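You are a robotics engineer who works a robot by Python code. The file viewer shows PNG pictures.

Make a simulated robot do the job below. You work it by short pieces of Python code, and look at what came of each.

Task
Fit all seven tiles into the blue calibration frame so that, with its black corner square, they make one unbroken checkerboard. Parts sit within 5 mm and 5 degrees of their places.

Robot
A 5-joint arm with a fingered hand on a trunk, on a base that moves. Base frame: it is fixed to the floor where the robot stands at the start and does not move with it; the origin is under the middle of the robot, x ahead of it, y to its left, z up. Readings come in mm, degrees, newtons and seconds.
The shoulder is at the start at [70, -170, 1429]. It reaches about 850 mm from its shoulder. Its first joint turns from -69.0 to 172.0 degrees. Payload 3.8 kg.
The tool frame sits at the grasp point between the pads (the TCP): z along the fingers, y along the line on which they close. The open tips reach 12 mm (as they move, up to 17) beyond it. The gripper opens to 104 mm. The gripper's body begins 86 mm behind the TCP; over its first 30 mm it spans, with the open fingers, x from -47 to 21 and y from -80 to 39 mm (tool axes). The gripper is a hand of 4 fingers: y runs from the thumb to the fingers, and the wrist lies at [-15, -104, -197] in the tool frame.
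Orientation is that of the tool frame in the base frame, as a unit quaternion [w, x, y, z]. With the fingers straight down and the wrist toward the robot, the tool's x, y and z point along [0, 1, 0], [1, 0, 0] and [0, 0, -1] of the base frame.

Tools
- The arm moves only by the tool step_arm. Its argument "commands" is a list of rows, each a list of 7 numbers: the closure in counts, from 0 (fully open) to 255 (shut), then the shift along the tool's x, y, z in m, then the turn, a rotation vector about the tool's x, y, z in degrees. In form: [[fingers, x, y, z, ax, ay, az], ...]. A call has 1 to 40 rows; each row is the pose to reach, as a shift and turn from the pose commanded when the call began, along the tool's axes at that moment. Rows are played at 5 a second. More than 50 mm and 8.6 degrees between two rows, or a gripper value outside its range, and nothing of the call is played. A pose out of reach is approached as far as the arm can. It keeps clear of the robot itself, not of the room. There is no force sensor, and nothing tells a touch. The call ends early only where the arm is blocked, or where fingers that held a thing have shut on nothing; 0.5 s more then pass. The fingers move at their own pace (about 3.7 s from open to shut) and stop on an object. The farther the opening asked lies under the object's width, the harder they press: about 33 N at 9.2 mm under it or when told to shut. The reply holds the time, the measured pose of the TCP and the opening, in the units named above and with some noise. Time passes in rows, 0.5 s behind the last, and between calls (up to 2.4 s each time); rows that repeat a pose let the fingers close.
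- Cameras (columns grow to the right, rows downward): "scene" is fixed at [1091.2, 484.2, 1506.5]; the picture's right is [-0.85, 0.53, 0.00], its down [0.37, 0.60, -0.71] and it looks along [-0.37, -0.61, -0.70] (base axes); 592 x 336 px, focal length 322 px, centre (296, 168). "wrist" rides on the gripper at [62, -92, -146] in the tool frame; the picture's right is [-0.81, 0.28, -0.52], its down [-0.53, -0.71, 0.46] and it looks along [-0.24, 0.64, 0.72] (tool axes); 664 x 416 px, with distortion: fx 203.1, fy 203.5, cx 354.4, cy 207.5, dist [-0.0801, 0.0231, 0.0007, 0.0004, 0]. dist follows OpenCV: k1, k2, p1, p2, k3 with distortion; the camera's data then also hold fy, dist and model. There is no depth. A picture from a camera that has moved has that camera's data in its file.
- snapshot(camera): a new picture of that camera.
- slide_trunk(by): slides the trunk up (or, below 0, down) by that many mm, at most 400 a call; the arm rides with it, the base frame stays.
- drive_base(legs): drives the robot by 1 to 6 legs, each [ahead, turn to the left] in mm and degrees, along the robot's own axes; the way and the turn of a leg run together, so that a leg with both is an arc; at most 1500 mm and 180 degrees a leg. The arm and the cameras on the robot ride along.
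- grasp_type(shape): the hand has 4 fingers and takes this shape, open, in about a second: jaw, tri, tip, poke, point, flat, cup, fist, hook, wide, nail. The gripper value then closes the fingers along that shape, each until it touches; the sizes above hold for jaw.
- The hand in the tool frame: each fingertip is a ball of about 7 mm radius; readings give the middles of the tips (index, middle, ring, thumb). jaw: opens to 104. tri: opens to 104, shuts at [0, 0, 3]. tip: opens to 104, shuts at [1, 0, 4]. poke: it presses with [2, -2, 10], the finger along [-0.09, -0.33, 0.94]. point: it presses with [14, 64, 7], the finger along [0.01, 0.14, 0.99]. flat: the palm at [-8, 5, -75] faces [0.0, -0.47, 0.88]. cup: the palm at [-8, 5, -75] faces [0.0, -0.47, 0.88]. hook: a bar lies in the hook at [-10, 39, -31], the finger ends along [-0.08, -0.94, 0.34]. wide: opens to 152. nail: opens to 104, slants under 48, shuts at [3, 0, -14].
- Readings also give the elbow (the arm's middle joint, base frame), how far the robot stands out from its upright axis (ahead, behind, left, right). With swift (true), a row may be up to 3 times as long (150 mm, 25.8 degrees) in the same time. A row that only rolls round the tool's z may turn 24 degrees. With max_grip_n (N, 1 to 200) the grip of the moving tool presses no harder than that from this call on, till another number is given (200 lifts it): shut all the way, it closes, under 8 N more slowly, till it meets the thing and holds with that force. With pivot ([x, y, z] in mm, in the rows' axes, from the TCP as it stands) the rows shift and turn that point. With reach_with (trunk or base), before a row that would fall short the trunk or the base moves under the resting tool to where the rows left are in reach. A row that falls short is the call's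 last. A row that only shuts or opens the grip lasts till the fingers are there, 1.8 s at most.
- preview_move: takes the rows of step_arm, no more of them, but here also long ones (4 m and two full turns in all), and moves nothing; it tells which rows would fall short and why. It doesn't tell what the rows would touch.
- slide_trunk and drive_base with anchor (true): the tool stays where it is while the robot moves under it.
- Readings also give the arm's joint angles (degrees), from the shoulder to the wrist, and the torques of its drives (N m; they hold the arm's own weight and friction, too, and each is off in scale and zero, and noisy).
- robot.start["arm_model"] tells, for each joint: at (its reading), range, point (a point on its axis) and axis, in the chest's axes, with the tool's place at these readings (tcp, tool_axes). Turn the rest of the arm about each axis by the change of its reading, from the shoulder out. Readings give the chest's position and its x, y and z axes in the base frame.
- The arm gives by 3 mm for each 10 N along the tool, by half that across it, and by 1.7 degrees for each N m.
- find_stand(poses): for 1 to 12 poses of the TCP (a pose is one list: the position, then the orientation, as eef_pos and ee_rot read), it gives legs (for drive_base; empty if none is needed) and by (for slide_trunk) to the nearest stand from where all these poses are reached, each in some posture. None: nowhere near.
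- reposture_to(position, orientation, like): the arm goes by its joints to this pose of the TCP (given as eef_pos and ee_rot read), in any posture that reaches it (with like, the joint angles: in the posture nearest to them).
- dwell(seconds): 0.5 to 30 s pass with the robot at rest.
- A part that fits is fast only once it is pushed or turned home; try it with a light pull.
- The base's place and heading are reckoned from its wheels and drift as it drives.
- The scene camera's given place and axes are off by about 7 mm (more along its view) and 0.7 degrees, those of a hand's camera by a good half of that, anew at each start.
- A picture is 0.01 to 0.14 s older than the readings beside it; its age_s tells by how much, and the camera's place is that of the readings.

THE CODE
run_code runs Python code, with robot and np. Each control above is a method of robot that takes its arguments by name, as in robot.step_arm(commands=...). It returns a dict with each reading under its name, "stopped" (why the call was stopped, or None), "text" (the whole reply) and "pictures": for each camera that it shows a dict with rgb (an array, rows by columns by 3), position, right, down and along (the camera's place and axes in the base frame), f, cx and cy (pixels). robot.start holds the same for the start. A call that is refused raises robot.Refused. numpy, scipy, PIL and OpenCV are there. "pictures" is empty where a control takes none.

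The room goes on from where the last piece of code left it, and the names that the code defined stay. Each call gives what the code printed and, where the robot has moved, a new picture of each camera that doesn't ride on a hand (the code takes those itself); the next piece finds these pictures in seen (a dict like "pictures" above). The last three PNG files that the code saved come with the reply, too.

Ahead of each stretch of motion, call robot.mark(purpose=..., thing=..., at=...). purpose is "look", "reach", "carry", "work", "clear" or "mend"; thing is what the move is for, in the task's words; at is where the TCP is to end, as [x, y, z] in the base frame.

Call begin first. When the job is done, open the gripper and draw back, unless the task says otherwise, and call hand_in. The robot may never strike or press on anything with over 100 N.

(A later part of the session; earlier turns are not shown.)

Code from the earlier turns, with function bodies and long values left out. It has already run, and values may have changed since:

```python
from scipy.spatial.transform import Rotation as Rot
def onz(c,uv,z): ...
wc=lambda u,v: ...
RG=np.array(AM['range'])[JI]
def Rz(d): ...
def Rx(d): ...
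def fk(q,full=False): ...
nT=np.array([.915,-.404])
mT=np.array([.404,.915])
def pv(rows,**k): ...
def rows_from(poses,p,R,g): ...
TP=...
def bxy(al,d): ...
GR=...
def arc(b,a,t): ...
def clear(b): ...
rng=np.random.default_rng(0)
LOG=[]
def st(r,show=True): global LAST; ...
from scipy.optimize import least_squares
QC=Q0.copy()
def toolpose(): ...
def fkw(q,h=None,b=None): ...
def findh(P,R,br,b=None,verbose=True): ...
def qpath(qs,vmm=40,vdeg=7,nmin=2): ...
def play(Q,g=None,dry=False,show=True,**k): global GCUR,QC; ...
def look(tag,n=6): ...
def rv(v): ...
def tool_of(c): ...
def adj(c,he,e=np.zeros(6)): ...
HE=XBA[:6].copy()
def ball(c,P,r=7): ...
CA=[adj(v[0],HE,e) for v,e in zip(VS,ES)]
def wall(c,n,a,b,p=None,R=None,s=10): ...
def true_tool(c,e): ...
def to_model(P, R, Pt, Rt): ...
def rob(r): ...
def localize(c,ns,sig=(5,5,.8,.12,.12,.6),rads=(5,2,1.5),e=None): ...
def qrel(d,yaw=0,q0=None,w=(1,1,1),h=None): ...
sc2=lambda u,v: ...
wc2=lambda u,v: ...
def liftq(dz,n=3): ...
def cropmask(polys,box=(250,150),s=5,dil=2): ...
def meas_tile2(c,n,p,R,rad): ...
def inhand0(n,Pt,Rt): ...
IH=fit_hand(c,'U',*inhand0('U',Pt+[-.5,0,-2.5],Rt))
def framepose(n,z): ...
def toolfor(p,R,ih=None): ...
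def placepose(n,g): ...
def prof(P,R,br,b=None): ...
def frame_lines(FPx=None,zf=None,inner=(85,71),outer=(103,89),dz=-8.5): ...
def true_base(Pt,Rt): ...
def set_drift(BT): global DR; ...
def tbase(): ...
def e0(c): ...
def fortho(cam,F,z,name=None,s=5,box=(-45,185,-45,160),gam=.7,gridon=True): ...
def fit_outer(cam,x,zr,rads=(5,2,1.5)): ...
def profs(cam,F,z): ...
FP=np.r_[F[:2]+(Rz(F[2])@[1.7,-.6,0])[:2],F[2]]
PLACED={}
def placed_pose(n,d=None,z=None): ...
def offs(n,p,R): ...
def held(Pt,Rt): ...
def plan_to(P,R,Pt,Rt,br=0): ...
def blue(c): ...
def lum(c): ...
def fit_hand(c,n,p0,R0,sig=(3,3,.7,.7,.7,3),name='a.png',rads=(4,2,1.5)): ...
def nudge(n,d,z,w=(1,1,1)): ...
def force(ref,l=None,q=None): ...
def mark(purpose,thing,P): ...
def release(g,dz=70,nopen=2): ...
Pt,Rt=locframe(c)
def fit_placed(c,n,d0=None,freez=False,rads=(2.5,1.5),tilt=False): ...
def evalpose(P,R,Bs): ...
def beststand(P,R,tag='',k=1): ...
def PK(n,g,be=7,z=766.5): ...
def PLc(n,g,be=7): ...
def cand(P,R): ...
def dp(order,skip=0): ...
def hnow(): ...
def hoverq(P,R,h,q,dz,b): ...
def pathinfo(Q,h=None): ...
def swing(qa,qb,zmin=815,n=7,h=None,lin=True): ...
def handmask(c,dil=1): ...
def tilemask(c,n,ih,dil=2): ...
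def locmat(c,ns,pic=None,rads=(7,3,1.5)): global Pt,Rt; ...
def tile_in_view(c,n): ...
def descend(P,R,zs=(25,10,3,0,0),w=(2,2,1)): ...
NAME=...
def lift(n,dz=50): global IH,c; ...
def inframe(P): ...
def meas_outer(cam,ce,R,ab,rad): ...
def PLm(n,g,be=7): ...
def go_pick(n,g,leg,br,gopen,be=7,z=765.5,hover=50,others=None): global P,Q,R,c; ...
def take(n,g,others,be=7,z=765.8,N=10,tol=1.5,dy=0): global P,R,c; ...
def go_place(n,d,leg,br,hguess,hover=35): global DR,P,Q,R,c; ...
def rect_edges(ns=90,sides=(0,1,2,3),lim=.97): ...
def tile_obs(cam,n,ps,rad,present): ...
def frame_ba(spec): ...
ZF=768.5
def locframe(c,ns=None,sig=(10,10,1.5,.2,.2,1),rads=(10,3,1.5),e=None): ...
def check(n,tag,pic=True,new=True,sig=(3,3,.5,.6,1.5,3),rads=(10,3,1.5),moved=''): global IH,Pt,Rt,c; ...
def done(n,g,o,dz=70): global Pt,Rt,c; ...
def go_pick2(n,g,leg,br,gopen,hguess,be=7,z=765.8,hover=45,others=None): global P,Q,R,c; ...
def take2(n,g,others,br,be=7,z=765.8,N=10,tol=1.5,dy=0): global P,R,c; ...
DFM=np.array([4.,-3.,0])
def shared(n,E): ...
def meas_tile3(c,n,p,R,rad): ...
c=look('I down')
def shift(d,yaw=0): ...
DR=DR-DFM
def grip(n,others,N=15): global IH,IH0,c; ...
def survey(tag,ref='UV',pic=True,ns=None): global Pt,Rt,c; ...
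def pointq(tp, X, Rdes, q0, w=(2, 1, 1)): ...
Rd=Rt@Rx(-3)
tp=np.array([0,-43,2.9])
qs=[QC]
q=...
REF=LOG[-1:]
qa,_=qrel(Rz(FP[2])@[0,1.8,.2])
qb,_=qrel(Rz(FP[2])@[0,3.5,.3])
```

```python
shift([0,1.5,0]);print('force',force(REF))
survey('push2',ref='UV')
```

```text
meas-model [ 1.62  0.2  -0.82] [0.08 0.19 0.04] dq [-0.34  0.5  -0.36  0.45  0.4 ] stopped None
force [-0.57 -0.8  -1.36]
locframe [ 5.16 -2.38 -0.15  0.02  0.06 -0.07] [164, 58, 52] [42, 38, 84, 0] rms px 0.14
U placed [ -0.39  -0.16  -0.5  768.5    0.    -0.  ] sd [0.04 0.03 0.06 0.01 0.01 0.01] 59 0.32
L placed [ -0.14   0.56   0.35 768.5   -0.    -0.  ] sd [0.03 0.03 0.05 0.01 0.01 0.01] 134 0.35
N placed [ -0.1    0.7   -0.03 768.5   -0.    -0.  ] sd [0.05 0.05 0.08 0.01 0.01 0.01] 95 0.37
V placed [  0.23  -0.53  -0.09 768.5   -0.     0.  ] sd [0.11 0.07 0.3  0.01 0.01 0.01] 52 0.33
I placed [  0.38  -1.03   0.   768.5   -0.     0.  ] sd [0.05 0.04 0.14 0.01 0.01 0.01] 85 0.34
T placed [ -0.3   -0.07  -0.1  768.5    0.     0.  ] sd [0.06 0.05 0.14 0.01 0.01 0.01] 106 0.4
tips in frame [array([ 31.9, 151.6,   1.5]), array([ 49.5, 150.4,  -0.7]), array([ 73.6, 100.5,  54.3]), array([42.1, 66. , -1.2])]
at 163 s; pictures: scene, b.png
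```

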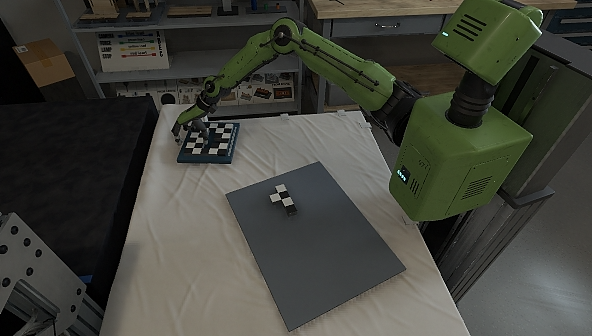

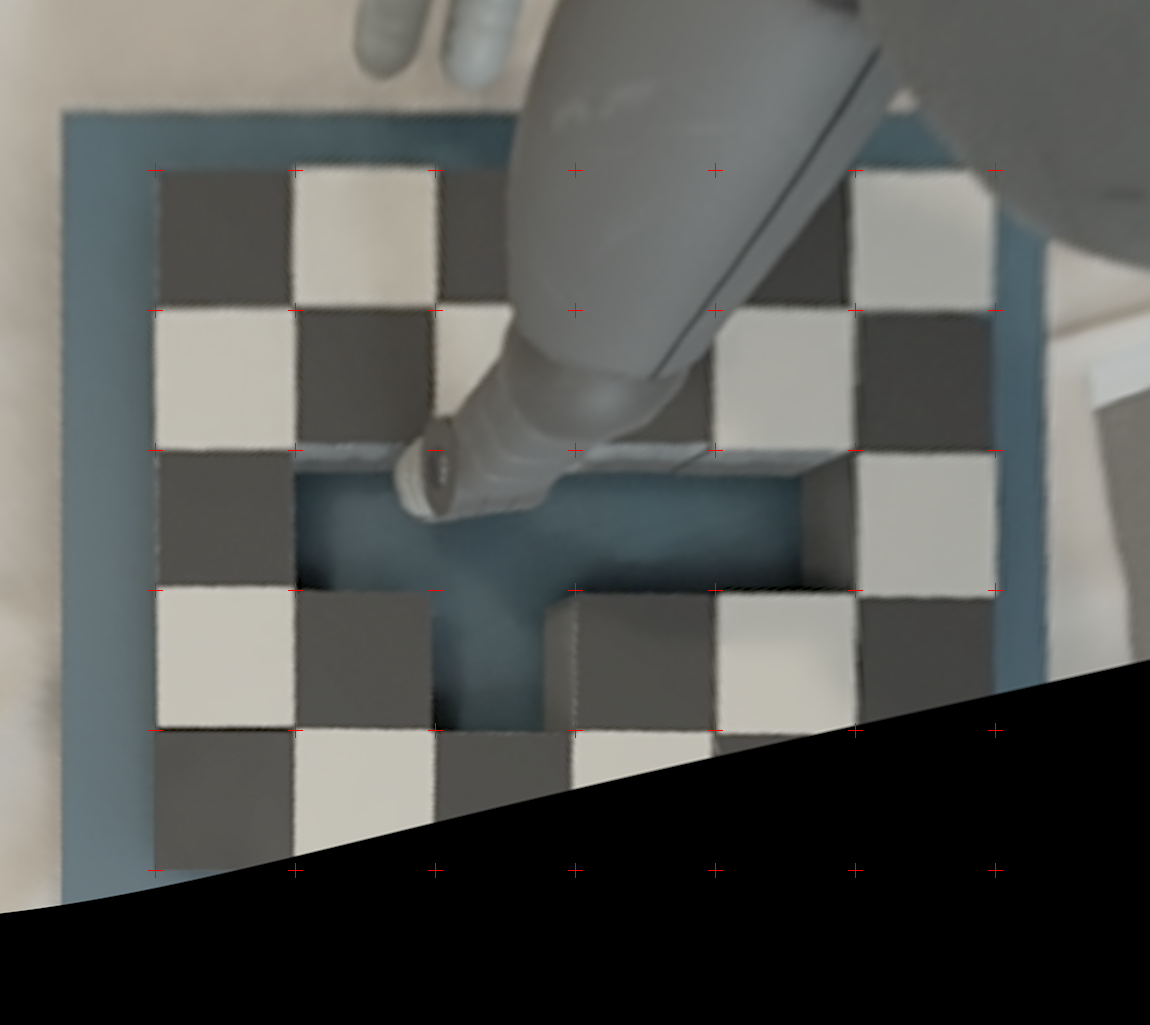

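```python
qs=[];q=QC
for d in ([0,-2.5,.5],[0,-1,7],[0,0,15],[0,0,25],[0,0,20]): q,_=qrel(Rz(FP[2])@np.array(d,float),q0=q);qs.append(q)
mark('clear','far row of tiles',fkw(q)[0]);play(qs,show=False);survey('T done',ref='UV')
DR=DR-DFM;print(tbase(),QC,hnow())
AL,D,HH=np.meshgrid(np.arange(480,841,10.),np.arange(0,200,5.),np.arange(-40,20,1.),indexing='ij')
BS=np.c_[bxy(AL.ravel(),D.ravel()),HH.ravel()];c1,c2=clear(BS);m=(c1>=15)&(c2>=30);BS=BS[m];CB=np.maximum(0,28-c1[m])*4
for al,be in ((0,4),(0,0),(0,-4),(2,0),(-2,0)):
    for P_,R_ in (PK('Y',GR['Y'][0],be),PLm('Y',GR['Y'][0],be)):
        B,cc,info=cand(P_,R_@Rx(al));a=B[:,:2]@mT+181
        for lim in (645,705,765,845):
            if (a<lim).any(): i=np.where(a<lim,cc,1e9).argmin();print(al,be,round(P_[1]),(a<lim).sum(),B[i].round(),round(a[i]),round(cc[i]),info[i])
```

```text
meas-model [ 2.1  -1.9  -0.91] [-0.21  0.21 -0.04] dq [-0.3   0.38 -0.11 -0.13  0.25] stopped None
locframe [ 6.74 -3.12 -0.38 -0.06  0.08  0.07] [221, 92, 60] [58, 59, 90, 14] rms px 0.14
U placed [ -0.33  -0.18  -0.43 768.5   -0.     0.  ] sd [0.04 0.03 0.07 0.01 0.01 0.01] 93 0.29
L placed [ -0.13   0.54   0.42 768.5   -0.    -0.  ] sd [0.04 0.03 0.08 0.01 0.01 0.01] 150 0.37
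N placed [ -0.1    0.68   0.12 768.5   -0.    -0.  ] sd [0.06 0.05 0.09 0.01 0.01 0.01] 116 0.37
V placed [  0.22  -0.51  -0.22 768.5   -0.     0.  ] sd [0.11 0.06 0.31 0.01 0.01 0.01] 60 0.24
I placed [  0.39  -0.96   0.14 768.5   -0.    -0.  ] sd [0.05 0.05 0.14 0.01 0.01 0.01] 84 0.33
T placed [ -0.29  -0.04  -0.   768.5   -0.     0.  ] sd [0.05 0.05 0.13 0.01 0.01 0.01] 120 0.31
tips in frame [array([ 27.9, 147.5,  70.5]), array([ 45.1, 148.2,  66. ]), array([ 81.3, 100.8, 116.4]), array([46.4, 64.9, 65.2])]
[481.78 221.31 -10.6 ] [-46.1  120.02  64.81  27.63 141.05] 1047.5
0 4 -62 22 [458. 365. -12.] 700 320 [1350.      0.     33.13   14.18   34.61 -104.02  166.61    0.05    0.79]
0 4 -62 342 [555. 388. -17.] 760 119 [1400.      0.     22.62   14.93   40.7   -98.81  163.11    0.06    1.74]
0 4 -62 928 [610. 451. -22.] 840 44 [1380.      0.     21.87   19.22   43.97  -99.97  155.64    0.07    2.48]
0 4 -411 3953 [517. 241. -24.] 610 15 [1050.      1.    -54.82  133.73   81.54    5.8   142.75    0.13    3.58]
0 4 -411 5307 [517. 241. -24.] 610 15 [1050.      1.    -54.82  133.73   81.54    5.8   142.75    0.13    3.58]
0 4 -411 5647 [517. 241. -24.] 610 15 [1050.      1.    -54.82  133.73   81.54    5.8   142.75    0.13    3.58]
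0 4 -411 5647 [517. 241. -24.] 610 15 [1050.      1.    -54.82  133.73   81.54    5.8   142.75    0.13    3.58]
0 0 -62 128 [513. 341. -17.] 700 188 [1390.      0.     26.42   10.39   39.2  -101.94  164.25    0.04    0.88]
0 0 -62 393 [555. 388. -20.] 760 91 [1390.      0.     25.3    13.72   39.63 -100.7   159.02    0.05    1.47]
0 0 -62 804 [610. 451. -24.] 840 67 [1380.      0.     26.01   18.33   38.03  -98.77  151.7     0.07    2.23]
0 0 -411 834 [525. 270. -25.] 640 71 [1050.      1.    -57.77  135.78   76.04    7.67  141.76    0.12    3.39]
0 0 -411 1613 [534. 277. -25.] 650 53 [1050.      1.    -57.53  134.36   75.31    8.56  140.32    0.12    3.56]
0 0 -411 1961 [534. 277. -25.] 650 53 [1050.      1.    -57.53  134.36   75.31    8.56  140.32    0.12    3.56]
0 0 -411 1961 [534. 277. -25.] 650 53 [1050.      1.    -57.53  134.36   75.31    8.56  140.32    0.12    3.56]
0 -4 -62 27 [502. 280. -18.] 640 329 [1400.      0.     25.31    4.8    40.46 -102.8   166.07    0.02    0.38]
0 -4 -62 153 [549. 325. -21.] 700 123 [1410.      0.     23.07    8.13   41.06 -100.87  160.89    0.03    0.85]
0 -4 -62 334 [583. 376. -24.] 760 101 [1400.      0.     23.77   11.68   40.94 -100.95  155.36    0.04    1.25]
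0 -4 -62 607 [583. 376. -24.] 760 101 [1400.      0.     23.77   11.68   40.94 -100.95  155.36    0.04    1.25]
0 -4 -411 27 [409. 157. -40.] 490 286 [1180.      0.     44.33   -1.48   53.19  -60.36   -8.41    0.      0.15]
0 -4 -411 178 [554. 323. -26.] 700 199 [1040.      1.    -60.39  134.6    66.27   13.87  137.64    0.11    2.18]
0 -4 -411 282 [554. 323. -26.] 700 199 [1040.      1.    -60.39  134.6    66.27   13.87  137.64    0.11    2.18]
0 -4 -411 285 [554. 323. -26.] 700 199 [1040.      1.    -60.39  134.6    66.27   13.87  137.64    0.11    2.18]
2 0 -62 164 [526. 335. -18.] 700 176 [1410.      0.     23.77    9.53   40.13  -98.17  164.41    0.04    1.18]
2 0 -62 487 [578. 378. -22.] 760 86 [1410.      0.     20.96   12.33   43.6   -98.15  159.1     0.04    1.47]
2 0 -62 980 [606. 442. -25.] 830 64 [1390.      0.     25.38   16.68   38.64  -96.74  152.4     0.06    2.22]
2 0 -411 233 [529. 268. -24.] 640 174 [1070.      1.    -60.12  134.73   74.88    8.36  141.7     0.12    2.57]
2 0 -411 564 [542. 296. -25.] 670 150 [1050.      1.    -60.01  134.38   68.86   14.83  140.52    0.12    2.92]
2 0 -411 659 [542. 296. -25.] 670 150 [1050.      1.    -60.01  134.38   68.86   14.83  140.52    0.12    2.92]
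2 0 -411 659 [542. 296. -25.] 670 150 [1050.      1.    -60.01  134.38   68.86   14.83  140.52    0.12    2.92]
-2 0 -62 99 [540. 329. -17.] 700 206 [1400.      0.     21.84   10.17   43.72 -103.88  164.84    0.04    0.92]
-2 0 -62 308 [565. 373. -19.] 750 95 [1400.      0.     23.66   13.28   39.32 -100.88  160.38    0.05    1.52]
-2 0 -62 648 [610. 451. -23.] 840 80 [1370.      0.     25.67   19.15   39.54 -102.01  151.82    0.07    1.73]
-2 0 -411 2172 [516. 263. -24.] 630 32 [1050.      1.    -56.45  134.37   79.03    3.67  141.03    0.12    3.56]
-2 0 -411 3599 [516. 263. -24.] 630 32 [1050.      1.    -56.45  134.37   79.03    3.67  141.03    0.12    3.56]
-2 0 -411 4246 [516. 263. -24.] 630 32 [1050.      1.    -56.45  134.37   79.03    3.67  141.03    0.12    3.56]
-2 0 -411 4255 [516. 263. -24.] 630 32 [1050.      1.    -56.45  134.37   79.03    3.67  141.03    0.12    3.56]
at 165 s; pictures: scene, b.png
```

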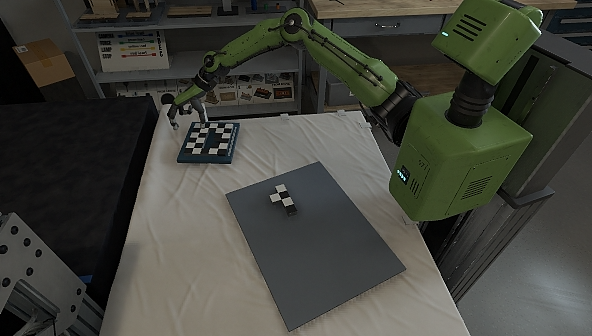

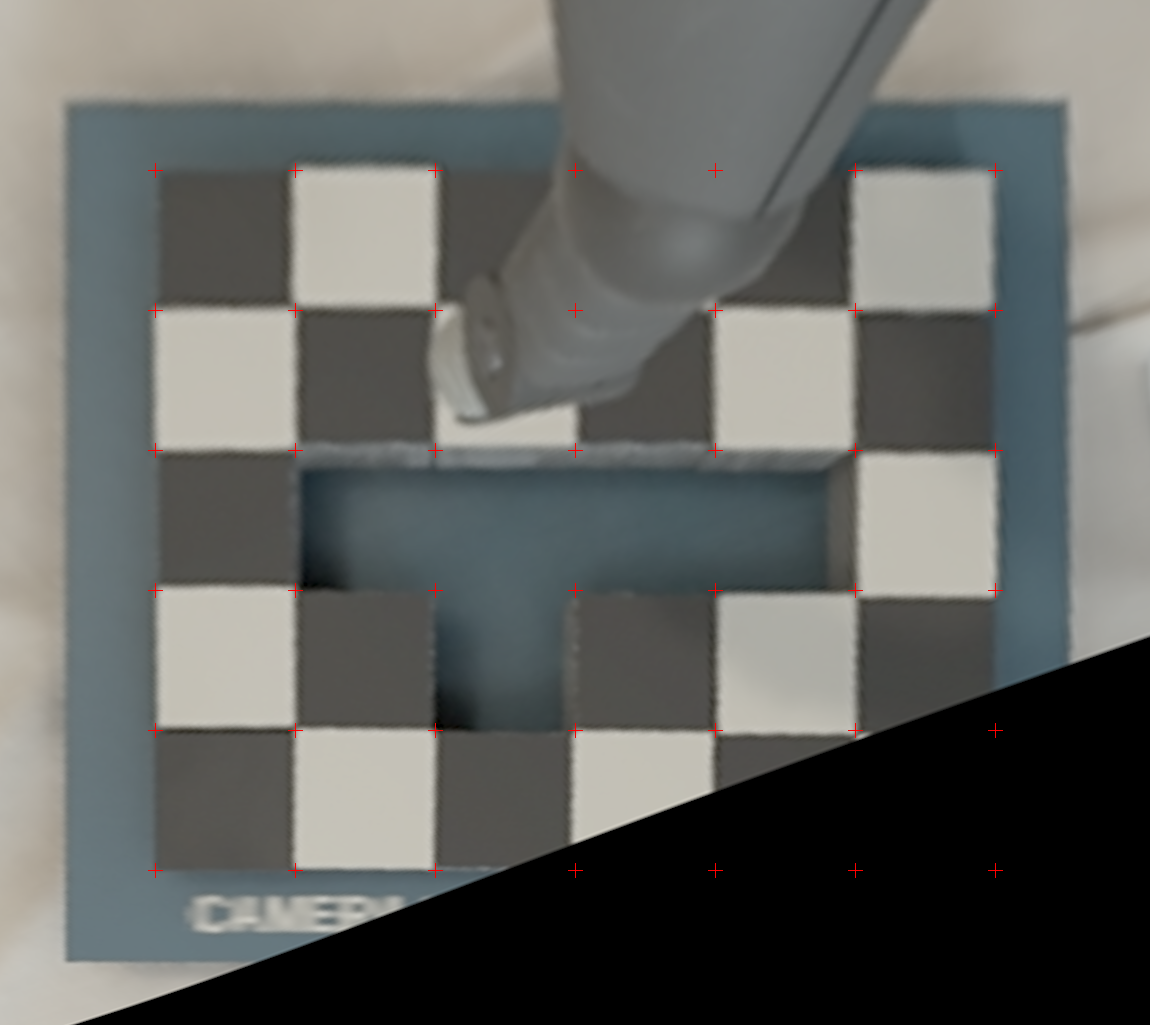

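```python
Bd=onz(CA[1],[wc(652,222),wc(770,285),wc(490,225),wc(300,535)],745);print(Bd,Bd[:,:2]@nT-386,Bd[:,:2]@mT+181)
GR['Y']=[(-31,2.18,1.5)];YT=rv([-1.3,0.5,0])
def PKY(z=766.3): P_,R_=PK('Y',GR['Y'][0],0,z);return P_,R_@YT
def PLY(): P_,R_=PLm('Y',GR['Y'][0],0);return P_,R_@YT
hh=np.arange(-32,-5,.5)
for al in (690,710,730):
    for d in (20,35,50):
        B=np.c_[np.tile(bxy(al,d),(len(hh),1)),hh];c1_,i1=evalpose(*PKY(),B);c2_,i2=evalpose(*PLY(),B);a,b=c1_.argmin(),c2_.argmin()
        print(al,d,B[0,:2].round(),'pick',hh[a],round(c1_[a]),i1[a],'\n      place',hh[b],round(c2_[b]),i2[b],round(clear(B[a])[0]))
```

```text
[[ 964.62  694.31  745.  ]
 [1224.41  592.62  745.  ]
 [ 680.55  590.04  745.  ]
 [ 513.88  182.87  745.  ]] [216.13 494.92  -1.67  10.32] [1206.   1217.91  995.83  555.93]
690 20 [541. 318.] pick -16.5 148 [1410.      0.     20.66    9.42   43.79 -102.09  166.28    0.03    0.77] 
      place -20.5 59 [1050.      1.    -57.83  125.23   66.4    14.78  135.18    0.16    3.8 ] 25
690 35 [527. 324.] pick -16.0 155 [1410.      0.     24.57    9.71   37.17  -99.41  166.1     0.04    0.79] 
      place -18.0 75 [1050.      1.    -58.52  123.36   63.06   16.63  135.4     0.17    3.79] 39
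690 50 [513. 330.] pick -16.0 142 [1390.      0.     25.44   10.07   40.35 -103.44  165.71    0.04    0.71] 
      place -17.0 108 [1040.      1.    -59.43  124.03   59.33   19.41  136.98    0.16    2.64] 54
710 20 [549. 336.] pick -17.5 107 [1410.      0.     21.82   10.51   41.48 -100.75  164.46    0.04    1.03] 
      place -19.5 63 [1040.      1.    -57.28  122.75   61.85   19.19  133.45    0.17    3.26] 28
710 35 [535. 342.] pick -17.0 106 [1400.      0.     23.94   11.02   40.14 -101.58  164.21    0.04    0.95] 
      place -17.0 81 [1040.      1.    -58.29  121.06   58.18   21.19  133.89    0.18    3.39] 41
710 50 [521. 348.] pick -16.5 103 [1390.      0.     26.25   11.54   38.37 -102.17  163.94    0.04    1.12] 
      place -14.5 134 [1040.      1.    -59.79  119.55   54.05   23.45  134.63    0.19    2.61] 55
730 20 [557. 354.] pick -18.0 75 [1410.      0.     22.81   11.99   39.17  -99.33  162.69    0.05    1.47] 
      place -17.5 92 [1040.      1.    -58.2   119.26   56.31   23.35  131.71    0.19    3.19] 29
730 35 [543. 361.] pick -18.0 79 [1390.      0.     23.7    12.34   42.33 -103.35  162.29    0.04    1.09] 
      place -15.5 125 [1030.      1.    -58.23  118.33   52.55   26.17  132.38    0.19    1.94] 44
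730 50 [529. 367.] pick -17.5 78 [1380.      0.     26.04   12.82   40.51 -103.92  162.02    0.04    1.17] 
      place -11.0 156 [1040.      1.    -59.91  113.93   47.68   28.23  131.95    0.24    3.09] 58
at 165 s; pictures: none, as the robot has not moved
```

```python
from scipy.optimize import minimize
def shunt(b0,b1,nl,cmin=22):
    def path(x):
        b=b0;out=[]
        for a,t in x.reshape(-1,2): seg=arc(b,a*np.linspace(.1,1,10),t*np.linspace(.1,1,10));out.append(seg);b=seg[-1]
        return np.vstack(out)
    best=None
    for k in range(25):
        x0=np.ravel(np.c_[rng.uniform(-200,200,nl),rng.uniform(-40,40,nl)])
        r=minimize(lambda x:np.hypot(x[::2],4.5*x[1::2]).sum()/100,x0,method='SLSQP',constraints=[{'type':'eq','fun':lambda x:(path(x)[-1]-b1)/10},{'type':'ineq','fun':lambda x:np.r_[clear(path(x))[0]-cmin,clear(path(x))[1]-40]/10}],options={'maxiter':300})
        if r.success and (best is None or r.fun<best.fun):best=r
    print(nl,best.fun,best.x.reshape(-1,2),clear(path(best.x))[0].round());return best.x.reshape(-1,2)
b1=np.r_[bxy(710,28),-17.5]
for nl in (2,3,4): legs=shunt(tbase(),b1,nl)
```

```text
Traceback (most recent call last):
  File "code106", line 15, in <module>
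    for nl in (2,3,4): legs=shunt(tbase(),b1,nl)
                            ~~~~~^^^^^^^^^^^^^^^
  File "code106", line 13, in shunt
    print(nl,best.fun,best.x.reshape(-1,2),clear(path(best.x))[0].round());return best.x.reshape(-1,2)
             ^^^^^^^^
AttributeError: 'NoneType' object has no attribute 'fun'
at 165 s; pictures: none, as the robot has not moved
```

```python
LG={}
for nl in (3,4):
    try: LG[nl]=shunt(tbase(),b1,nl)
    except Exception as ex: print(nl,ex)
```

```text
3 8.230183806186824 [[-237.05   15.67]
 [ 158.92   41.01]
 [ 168.73  -63.58]] [ 44.  63.  82. 101. 119. 137. 155. 173. 190. 207. 183. 161. 139. 118.  99.  81.  64.  48.  34.  22.  25.  28.  31.  33.  35.  36.  37.  37.  36.  36.]
4 7.474054510817152 [[-166.52   -4.99]
 [ -38.16   34.93]
 [ 158.59   11.9 ]
 [ 120.51  -48.74]] [ 43.  60.  78.  95. 113. 130. 148. 166. 183. 201. 196. 191. 186. 181. 176. 171. 166. 161. 156. 151. 136. 123. 109.  96.  83.  70.  58.  45.  34.  22.  24.
  27.  29.  31.  32.  33.  34.  35.  35.  36.]
at 165 s; pictures: none, as the robot has not moved
```

```python
P,R=PKY();mark('reach',NAME['Y'],P)
h,q,_=findh(P,R,0,b1)[-1]
Q=qpath(swing(QC,q,zmin=808,h=hnow()+400));A=pathinfo(Q,hnow()+400);print(len(Q),A.round()[::3]);print(pv(rows_from([fk(x) for x in Q],*fk(QC),85)))
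if A[:,2].min()>800 and len(Q)<=40:
    st(robot.slide_trunk(by=400),False)
    r=play(Q,g=85)
```

```text
findh [(np.float64(1389.879931116642), array([  20.82,   10.98,   47.84, -106.13,  164.15]), np.float64(-0.035587143021757944))]
33 [[ 927. -441. 1233. 1539. 1411.   16.]
 [ 867. -521. 1188. 1499. 1355.   17.]
 [ 779. -586. 1142. 1454. 1295.   21.]
 [ 680. -626. 1094. 1401. 1234.   25.]
 [ 603. -640. 1049. 1345. 1178.   30.]
 [ 575. -626. 1011. 1290. 1137.   32.]
 [ 592. -583.  972. 1245. 1113.   30.]
 [ 651. -504.  931. 1210. 1098.   24.]
 [ 720. -413.  898. 1186. 1084.   20.]
 [ 758. -307.  861. 1166. 1057.   12.]
 [ 779. -193.  833. 1151. 1030.    4.]]
every row is in reach
{'stopped': None, 'clock': 176.6, 'eef_pos': [778.5, -149.6, 825.5], 'ee_rot': [-0.013, -0.694, 0.719, 0.006], 'grip_width': 69.9, 'fingertips': [[8.7, 42.0, 4.6], [-9.0, 40.5, 4.4], [-24.7, -8.0, -54.8], [-0.5, -42.3, 3.2]], 'joint angles': [20.8, 11.1, 0.0, 47.9, 0.0, -106.5, 164.1], "joints allow a turn about the tool's z of": [0.0, 0.0], 'trunk travel left (down, up)': [-900.0, 40.0], 'robot x, y, heading': [478.2, 225.3, -10.4], 'chest position': [478.3, 220.6, 1449.0]}
meas-model [-0.13 -1.43 -0.85] [-0.04  0.22 -0.12] dq [-0.02  0.12  0.06 -0.37 -0.05] stopped None
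at 177 s; pictures: scene
```

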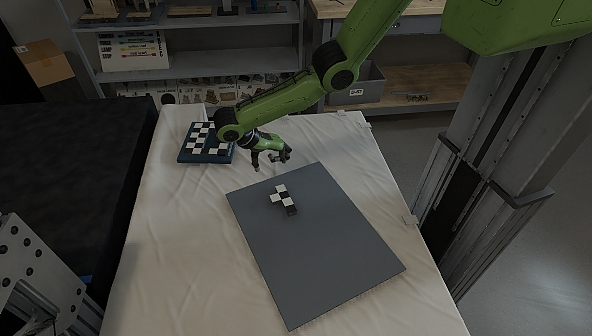

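```python
r=st(robot.drive_base(legs=LG[4][:2].round(1).tolist()),False);print(r['stopped'],tbase())
lg=shunt(tbase(),b1,2,cmin=18)
r=st(robot.drive_base(legs=lg.round(1).tolist()),False);print(r['stopped'],tbase(),clear(tbase()))
c=look('Y hover',8);locmat(c,'Y','a.png',rads=(14,8,3,1.5));print(Pt-P,Rot.from_matrix(R.T@Rt).as_rotvec(degrees=True),tbase());prof(P,R,0,tbase())
```

```text
None [286.71 255.2   20.24]
2 4.199386326852825 [[156.52  12.14]
 [119.24 -49.88]] [129. 116. 103.  90.  77.  65.  52.  41.  29.  18.  21.  23.  26.  28.  30.  32.  33.  34.  35.  36.]
None [536.89 340.16 -17.16] (np.float64(39.01163571141566), np.float64(287.6283833242036))
loc [ 0.74  0.49 -0.41 -0.04  0.   -0.33] {'Y': 65} rms 0.38
a.png (263, 206, 402, 325) 9
[-6.23  0.09 58.44] [-0.13  0.02 -0.13] [534.31 339.28 -17.39]
[(1020, 1.71, 106), (1040, 2.39, 105), (1060, 2.95, 104), (1080, 3.39, 103), (1100, 3.72, 102), (1120, 3.93, 100), (1140, 4.03, 98), (1160, 4.04, 96), (1180, 3.96, 93), (1200, 3.8, 90), (1220, 3.57, 87), (1240, 3.28, 84), (1260, 2.95, 81), (1280, 2.56, 77), (1300, 2.14, 72), (1320, 1.68, 68), (1340, 1.18, 62), (1360, 0.63, 56), (1380, 0.01, 49), (1400, -0.72, 40), (1420, -1.79, 26)]
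at 184 s; pictures: scene, a.png
```

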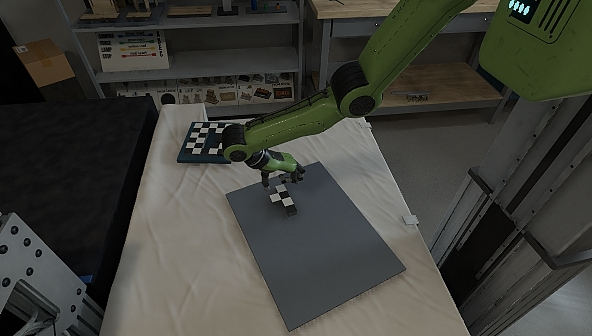

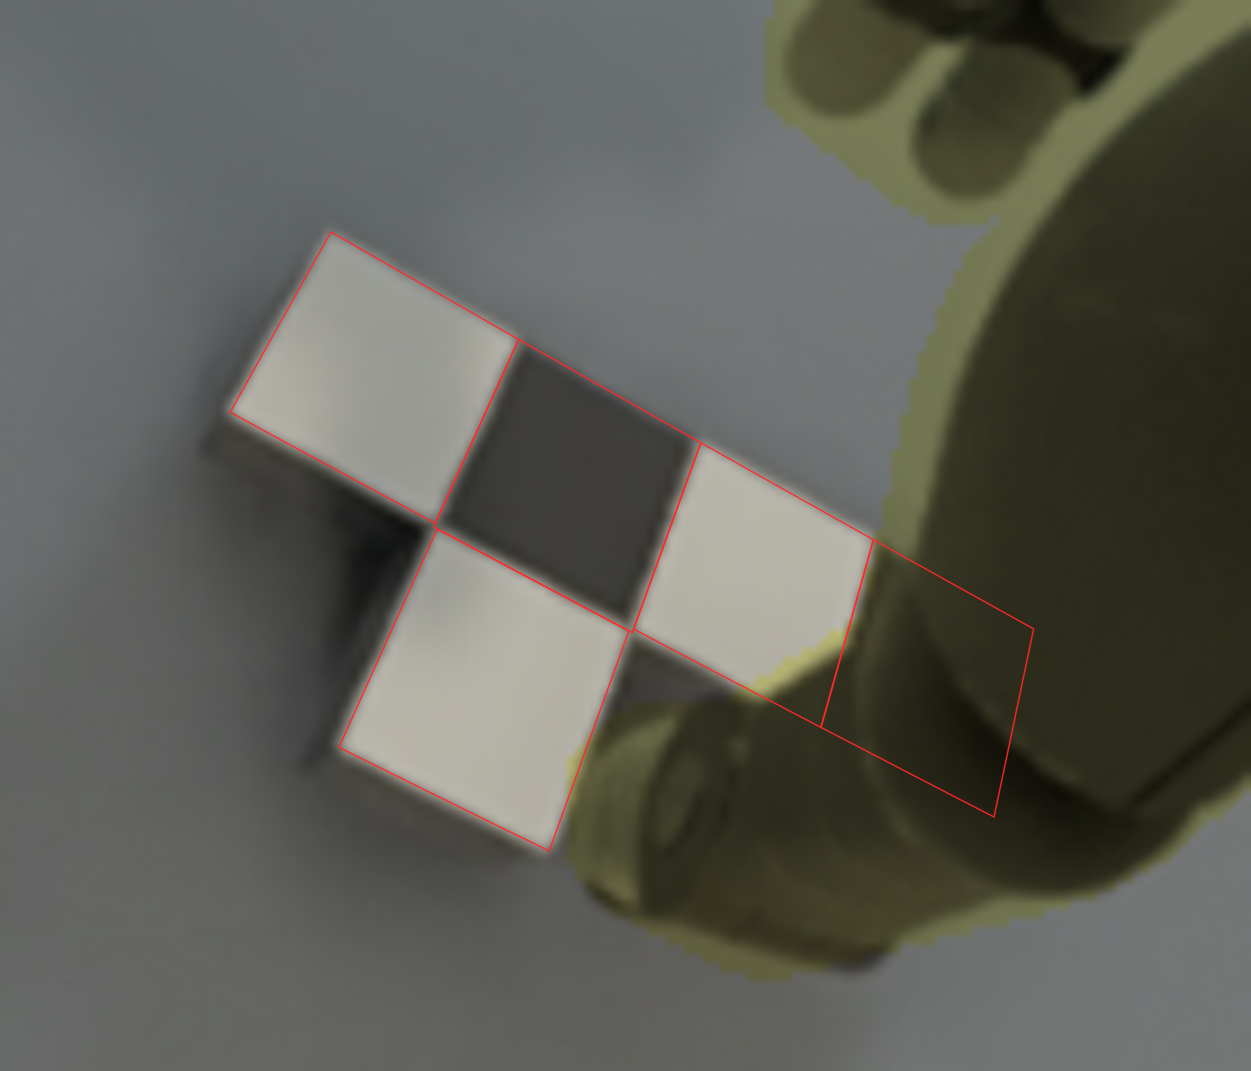

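```python
TP['Y']=tile_in_view(c,'Y');P,R=PKY(766.7);P=P+R[:,1]*1.3
q,by=plan_to(P,R,Pt,Rt,0)
play(qpath([q]),show=False);c=look('Y hover2');locmat(c,'Y',rads=(4,2,1.5));print(Pt-P)
if np.abs(Pt-P)[:2].max()<2.5:
    st(robot.slide_trunk(by=float(P[2]-Pt[2])),False)
    c=look('Y down',10);locmat(c,'Y','a.png',rads=(4,2,1.5));print('err',R.T@(Pt-P),Rot.from_matrix(R.T@Rt).as_rotvec(degrees=True),toolpose()[0],tool_of(c)[0],Pt)
```

```text
Y vs map [-0.04 -0.    0.05]
findh [(np.float64(1383.692466471169), array([  21.  ,   10.94,   49.18, -107.53,  164.24]), np.float64(-0.03355325611048179))]
q [  21.07   10.91   48.92 -107.34  164.25] [ 0.    0.   -0.   -0.01  0.01 -0.01] trunk by -64.10753352883103
meas-model [-1.48 -1.73  1.66] [0.08 0.31 0.09] dq [ 0.13  0.19  0.08 -0.46 -0.15] stopped None
loc [ 0.33 -0.17 -0.44  0.07 -0.06 -0.28] {'Y': 72} rms 0.35
[-0.1  -0.65 64.84]
loc [ 1.79  0.96  0.   -0.02 -0.02 -0.51] {'Y': 34} rms 0.35
a.png (283, 177, 435, 308) 8
err [0.58 0.16 0.24] [-0.17  0.05  0.04] [791.1 -61.9 768.7] [791.44 -64.06 766.49] [793.23 -63.1  766.49]
at 186 s; pictures: scene, a.png
```

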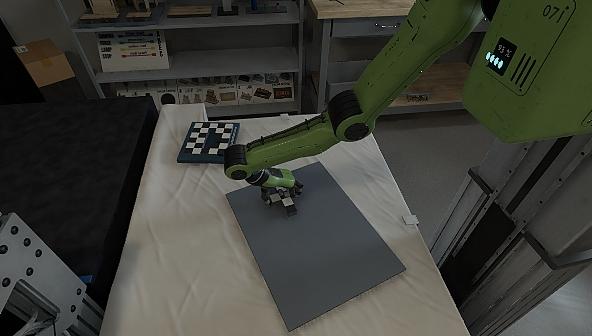

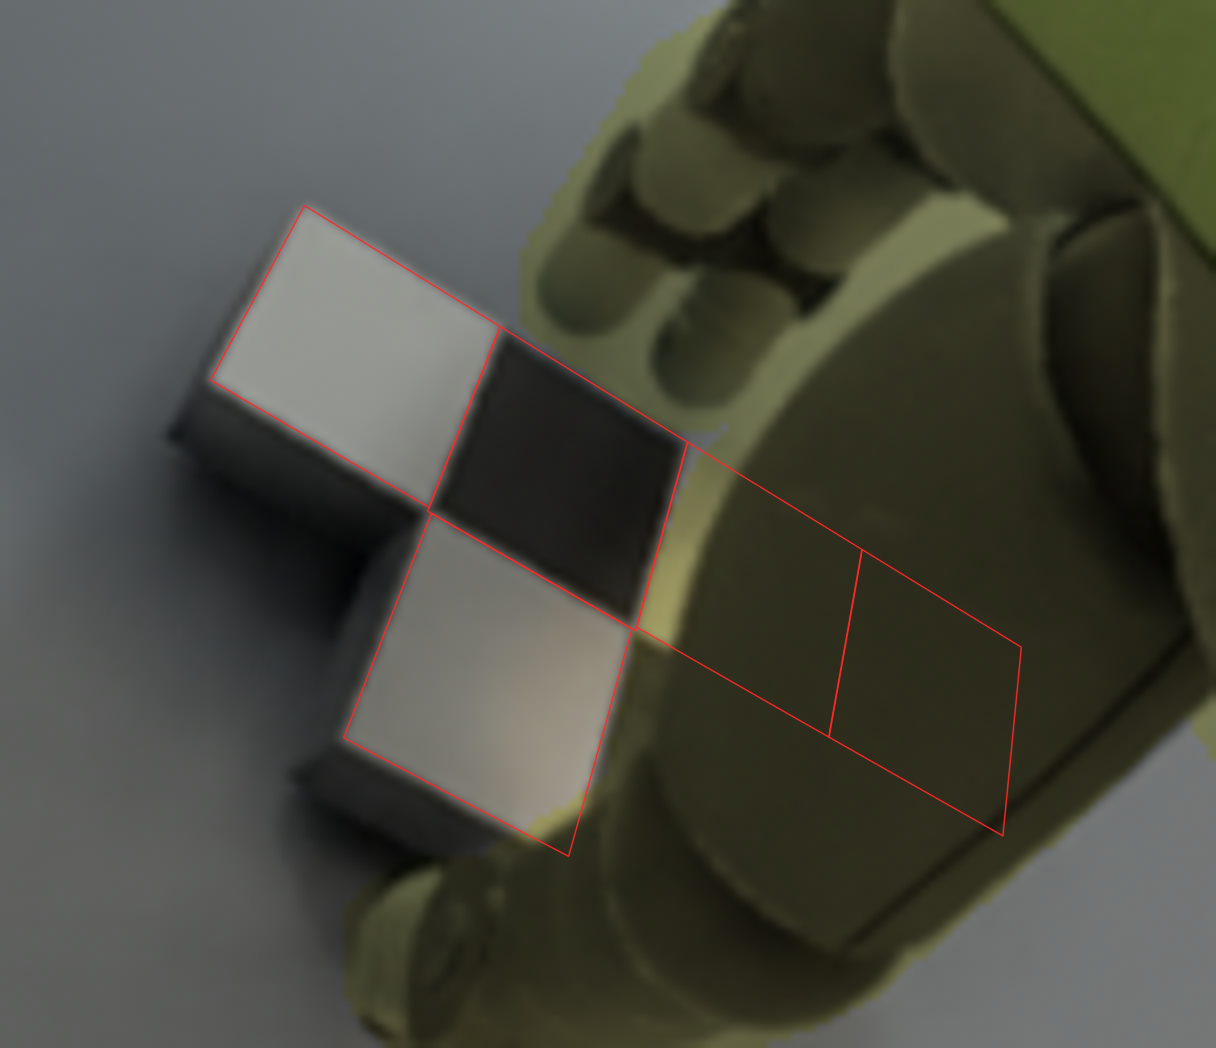

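```python
ih=fit_hand(c,'Y',*inhand0('Y',Pt,Rt),sig=(3,3,3,.25,.25,3),name=None)
grip('Y','',10)
ih=fit_hand(c,'Y',*IH,sig=(3,3,3,.25,.25,3),name=None)
```

```text
inhand [-0.01 -0.12 -0.12 -0.05 -0.07  0.1 ] sd [0.09 0.16 0.25 0.18 0.19 0.15] 155 20 rms 0.34
{'stopped': None, 'clock': 187.6, 'eef_pos': [791.4, -61.8, 768.3], 'ee_rot': [-0.012, -0.653, 0.757, 0.007], 'grip_width': 50.0, 'fingertips': [[9.3, 31.6, 4.6], [-9.3, 30.5, 4.0], [-25.1, -7.3, -63.7], [-0.1, -33.5, 2.9]], 'joint angles': [21.2, 11.0, 0.0, 48.9, 0.0, -107.7, 164.1], "joints allow a turn about the tool's z of": [0.0, 0.0], 'trunk travel left (down, up)': [-835.0, 105.0], 'robot x, y, heading': [531.7, 342.4, -17.0], 'chest position': [531.1, 340.6, 1382.1]}
meas-model [-0.94 -1.9   2.76] [0.08 0.31 0.1 ] dq [ 0.13  0.09 -0.02 -0.36 -0.15] stopped None
inhand [ 0.06 -0.5  -0.35 -0.27  0.01  0.34] sd [0.08 0.18 0.25 0.29 0.28 0.18] 128 21 rms 0.43
a.png (283, 177, 435, 309) 8
tile z 766.6318036746483 tips below top [4.0, 3.6, -63.2, 3.7]
inhand [ 0.07 -0.15 -0.23  0.03 -0.03  0.01] sd [0.09 0.21 0.3  0.21 0.2  0.16] 127 20 rms 0.41
at 188 s; pictures: scene, a.png
```

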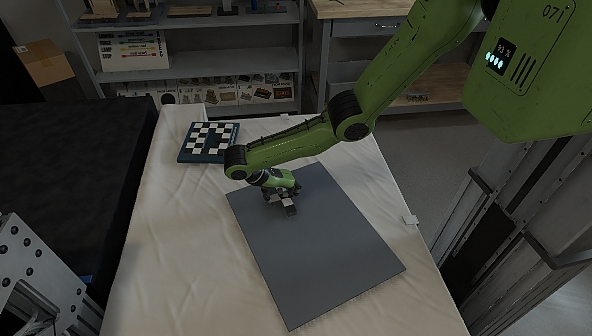

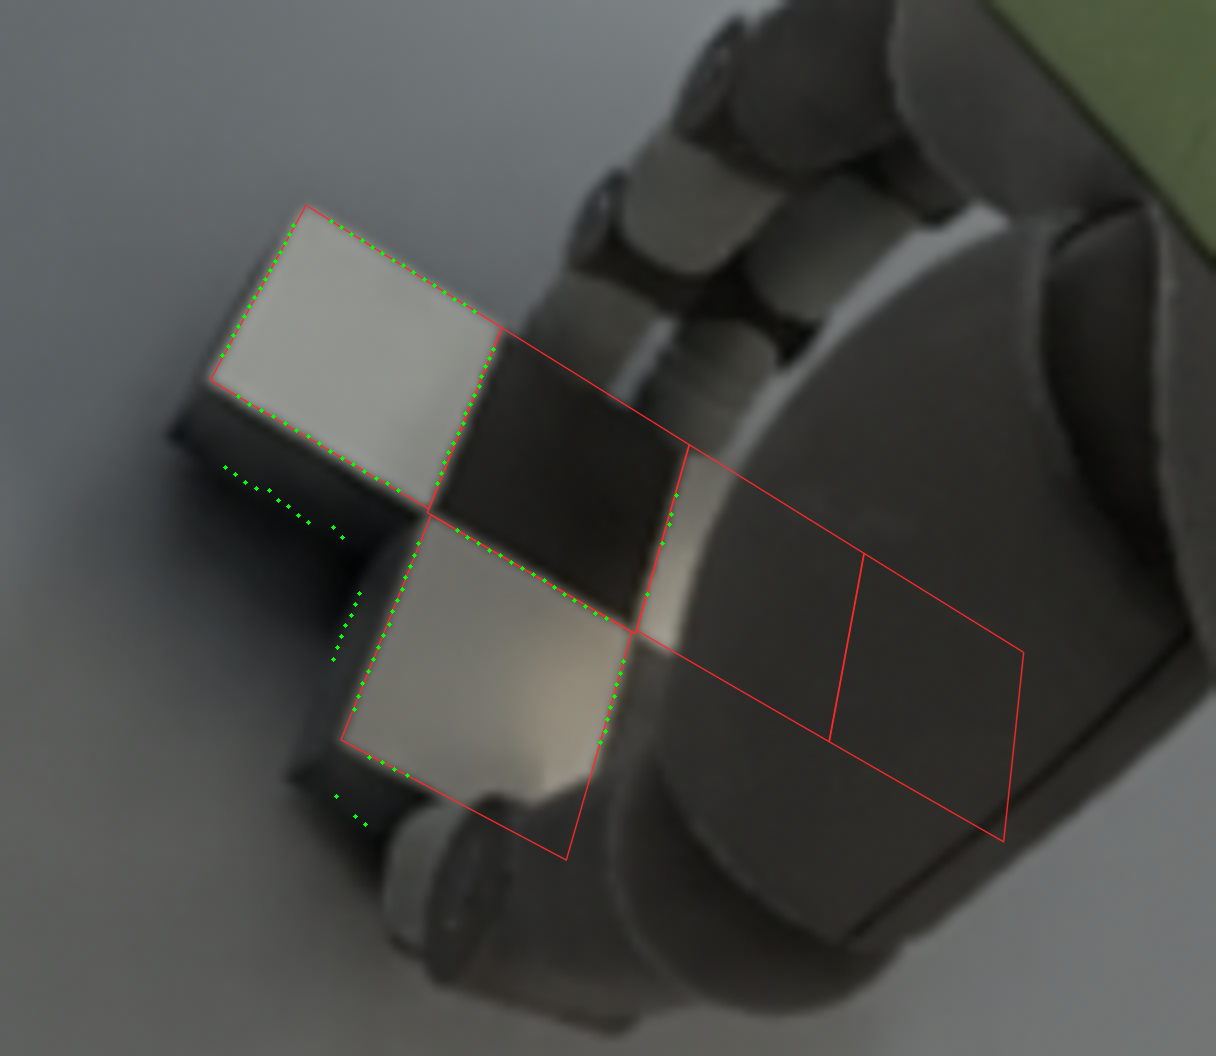

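```python
lift('Y',28);IH0=IH
P,R=toolfor(*placed_pose('Y',(0,0,0)))
for a,t in ((0,0),(0,1.5),(6,1)): prof(inframe(P),R,1,arc(tbase(),a,t));findh(inframe(P),R,1,arc(tbase(),a,t))
```

```text
meas-model [ 0.51 -1.34  1.63] [0.24 0.23 0.09] dq [ 0.11  0.12  0.07 -0.5  -0.31] stopped None
49.7 [[9.3, 31.6, 4.6], [-8.3, 32.0, 4.8], [-25.4, -4.4, -65.2], [-0.1, -33.5, 2.9]]
inhand [ 0.35 -0.48 -0.5   0.35  0.24 -0.26] sd [0.1  0.24 0.31 0.38 0.33 0.19] 112 0 rms 0.26
a.png (283, 177, 435, 309) 8
[(1020, 3.01, 60), (1040, -0.44, 59), (1060, -3.96, 57)]
findh [(np.float64(1037.4909245050328), array([-57.81, 121.84,  59.19,  20.35, 134.08]), np.float64(-0.17429452077867053))]
[(1020, 5.42, 60), (1040, 1.61, 59), (1060, -2.28, 58)]
findh [(np.float64(1048.324439560061), array([-58.06, 119.44,  59.11,  19.62, 132.94]), np.float64(-0.19468904252578406))]
[(1040, 2.28, 61), (1060, -1.65, 59), (1080, -5.59, 58)]
findh [(np.float64(1051.642385614852), array([-57.71, 119.27,  60.38,  18.76, 132.32]), np.float64(-0.19702569063961908))]
at 189 s; pictures: scene, a.png
```

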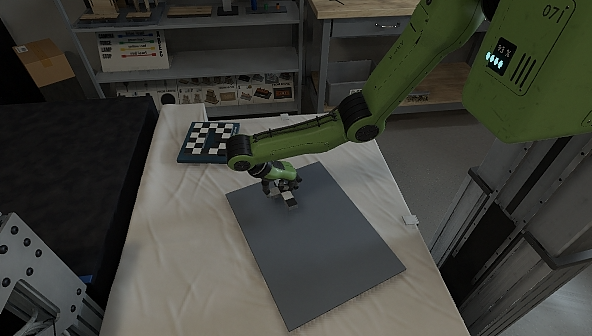

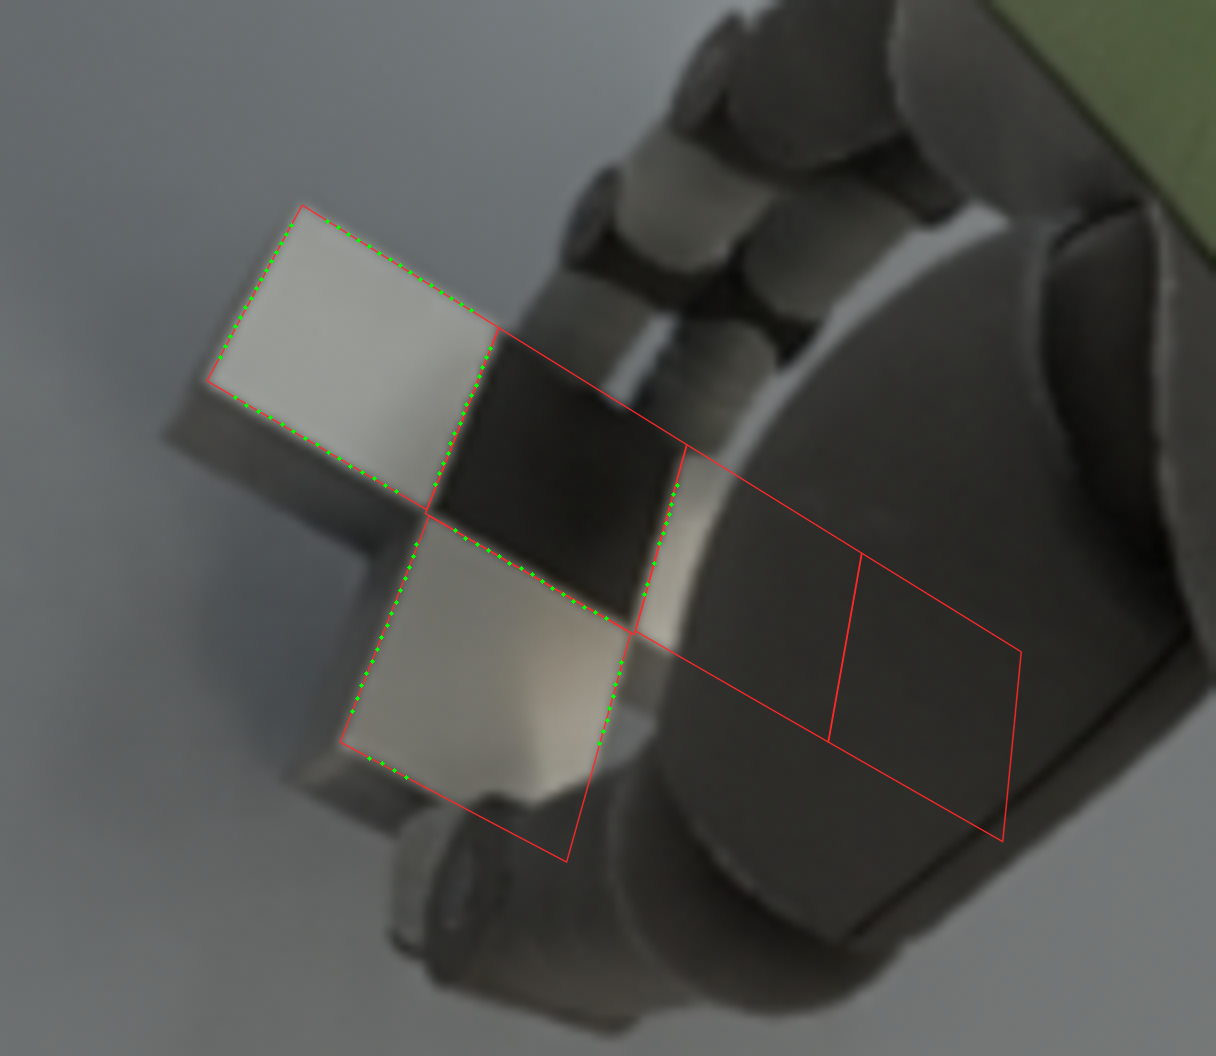

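```python
DR=DR+DFM;h,q,_=findh(P,R,1,tbase())[0]
Q=qpath(swing(QC,q,zmin=810));A=pathinfo(Q);print(len(Q),A.round()[::3])
if A[:,2].min()>793 and len(Q)<=40 and play(Q) is not None:
    st(robot.slide_trunk(by=h+36-hnow()),False)
    o=check('Y','Y over',rads=(14,6,3,1.5))
    for m in PLACED: fit_placed(c,m)
    q,by=plan_to(*toolfor(*placed_pose('Y',(-.2,0,-.3))),Pt,Rt,1)
```

```text
findh [(np.float64(1037.4909245050328), array([-57.81, 121.84,  59.19,  20.35, 134.08]), np.float64(-0.17429452077867053))]
30 [[ 794.  -81.  796. 1072.  995.    3.]
 [ 758. -185.  815. 1086. 1012.   11.]
 [ 707. -289.  846. 1109. 1032.   18.]
 [ 632. -378.  875. 1140. 1039.   23.]
 [ 568. -450.  909. 1184. 1049.   28.]
 [ 546. -492.  943. 1238. 1073.   29.]
 [ 573. -510.  977. 1298. 1115.   26.]
 [ 648. -510. 1019. 1354. 1171.   20.]
 [ 751. -485. 1067. 1403. 1236.   14.]
 [ 843. -437. 1103. 1442. 1290.    5.]]
{'stopped': None, 'clock': 195.2, 'eef_pos': [873.9, -411.0, 1116.4], 'ee_rot': [0.01, 0.874, 0.487, 0.008], 'grip_width': 49.2, 'fingertips': [[9.3, 31.6, 4.6], [-8.7, 31.6, 4.1], [-26.1, -3.8, -65.0], [0.9, -33.7, 3.4]], 'joint angles': [-58.1, 122.2, 0.0, 58.2, 0.0, 21.3, 134.5], "joints allow a turn about the tool's z of": [0.0, 0.0], 'trunk travel left (down, up)': [-835.0, 105.0], 'robot x, y, heading': [531.7, 342.4, -17.0], 'chest position': [531.2, 340.5, 1382.1]}
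meas-model [ 1.94 -3.3   3.08] [0.03 0.2  0.08] dq [-0.29  0.36 -0.99  0.95  0.42] stopped None
inhand [-0.3   0.08  0.4  -0.8   0.8  -0.03] sd [0.08 0.18 0.25 0.34 0.32 0.18] 141 41 rms 0.33
locframe [ 5.25 -2.73 -0.38 -0.03  0.07 -0.15] [222, 131, 107, 62, 98, 33, 0] [57, 39, 90, 36] rms px 0.21
HELD OFF [-2.35  2.15 38.51  0.68  1.1   0.23]
a.png (229, 151, 435, 383) 4
U placed [ -0.31  -0.21  -0.54 768.5   -0.     0.  ] sd [0.04 0.03 0.07 0.01 0.01 0.01] 130 0.47
L placed [ -0.12   0.55   0.34 768.5   -0.    -0.  ] sd [0.05 0.05 0.09 0.01 0.01 0.01] 107 0.28
N placed [ -0.14   0.52  -0.3  768.5   -0.    -0.  ] sd [0.11 0.17 0.28 0.01 0.01 0.01] 62 0.38
V placed [  0.37  -0.45  -0.14 768.5   -0.     0.  ] sd [0.07 0.04 0.14 0.01 0.01 0.01] 99 0.39
I placed [  0.27  -0.89   0.69 768.5   -0.     0.  ] sd [0.16 0.15 0.39 0.01 0.01 0.01] 33 0.28
T placed [ -0.   -0.    0.  768.5   0.    0. ] sd [5.   5.   5.   0.01 0.01 0.01] 0 0.0
findh [(np.float64(1046.390845336656), array([-59.42, 122.31,  59.3 ,  18.99, 134.53]), np.float64(-0.17462344944115715))]
q [-59.55 122.34  59.27  18.96 134.59] [-0.    0.    0.    0.01 -0.02  0.02] trunk by -27.609154663344043
at 199 s; pictures: scene, a.png
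```

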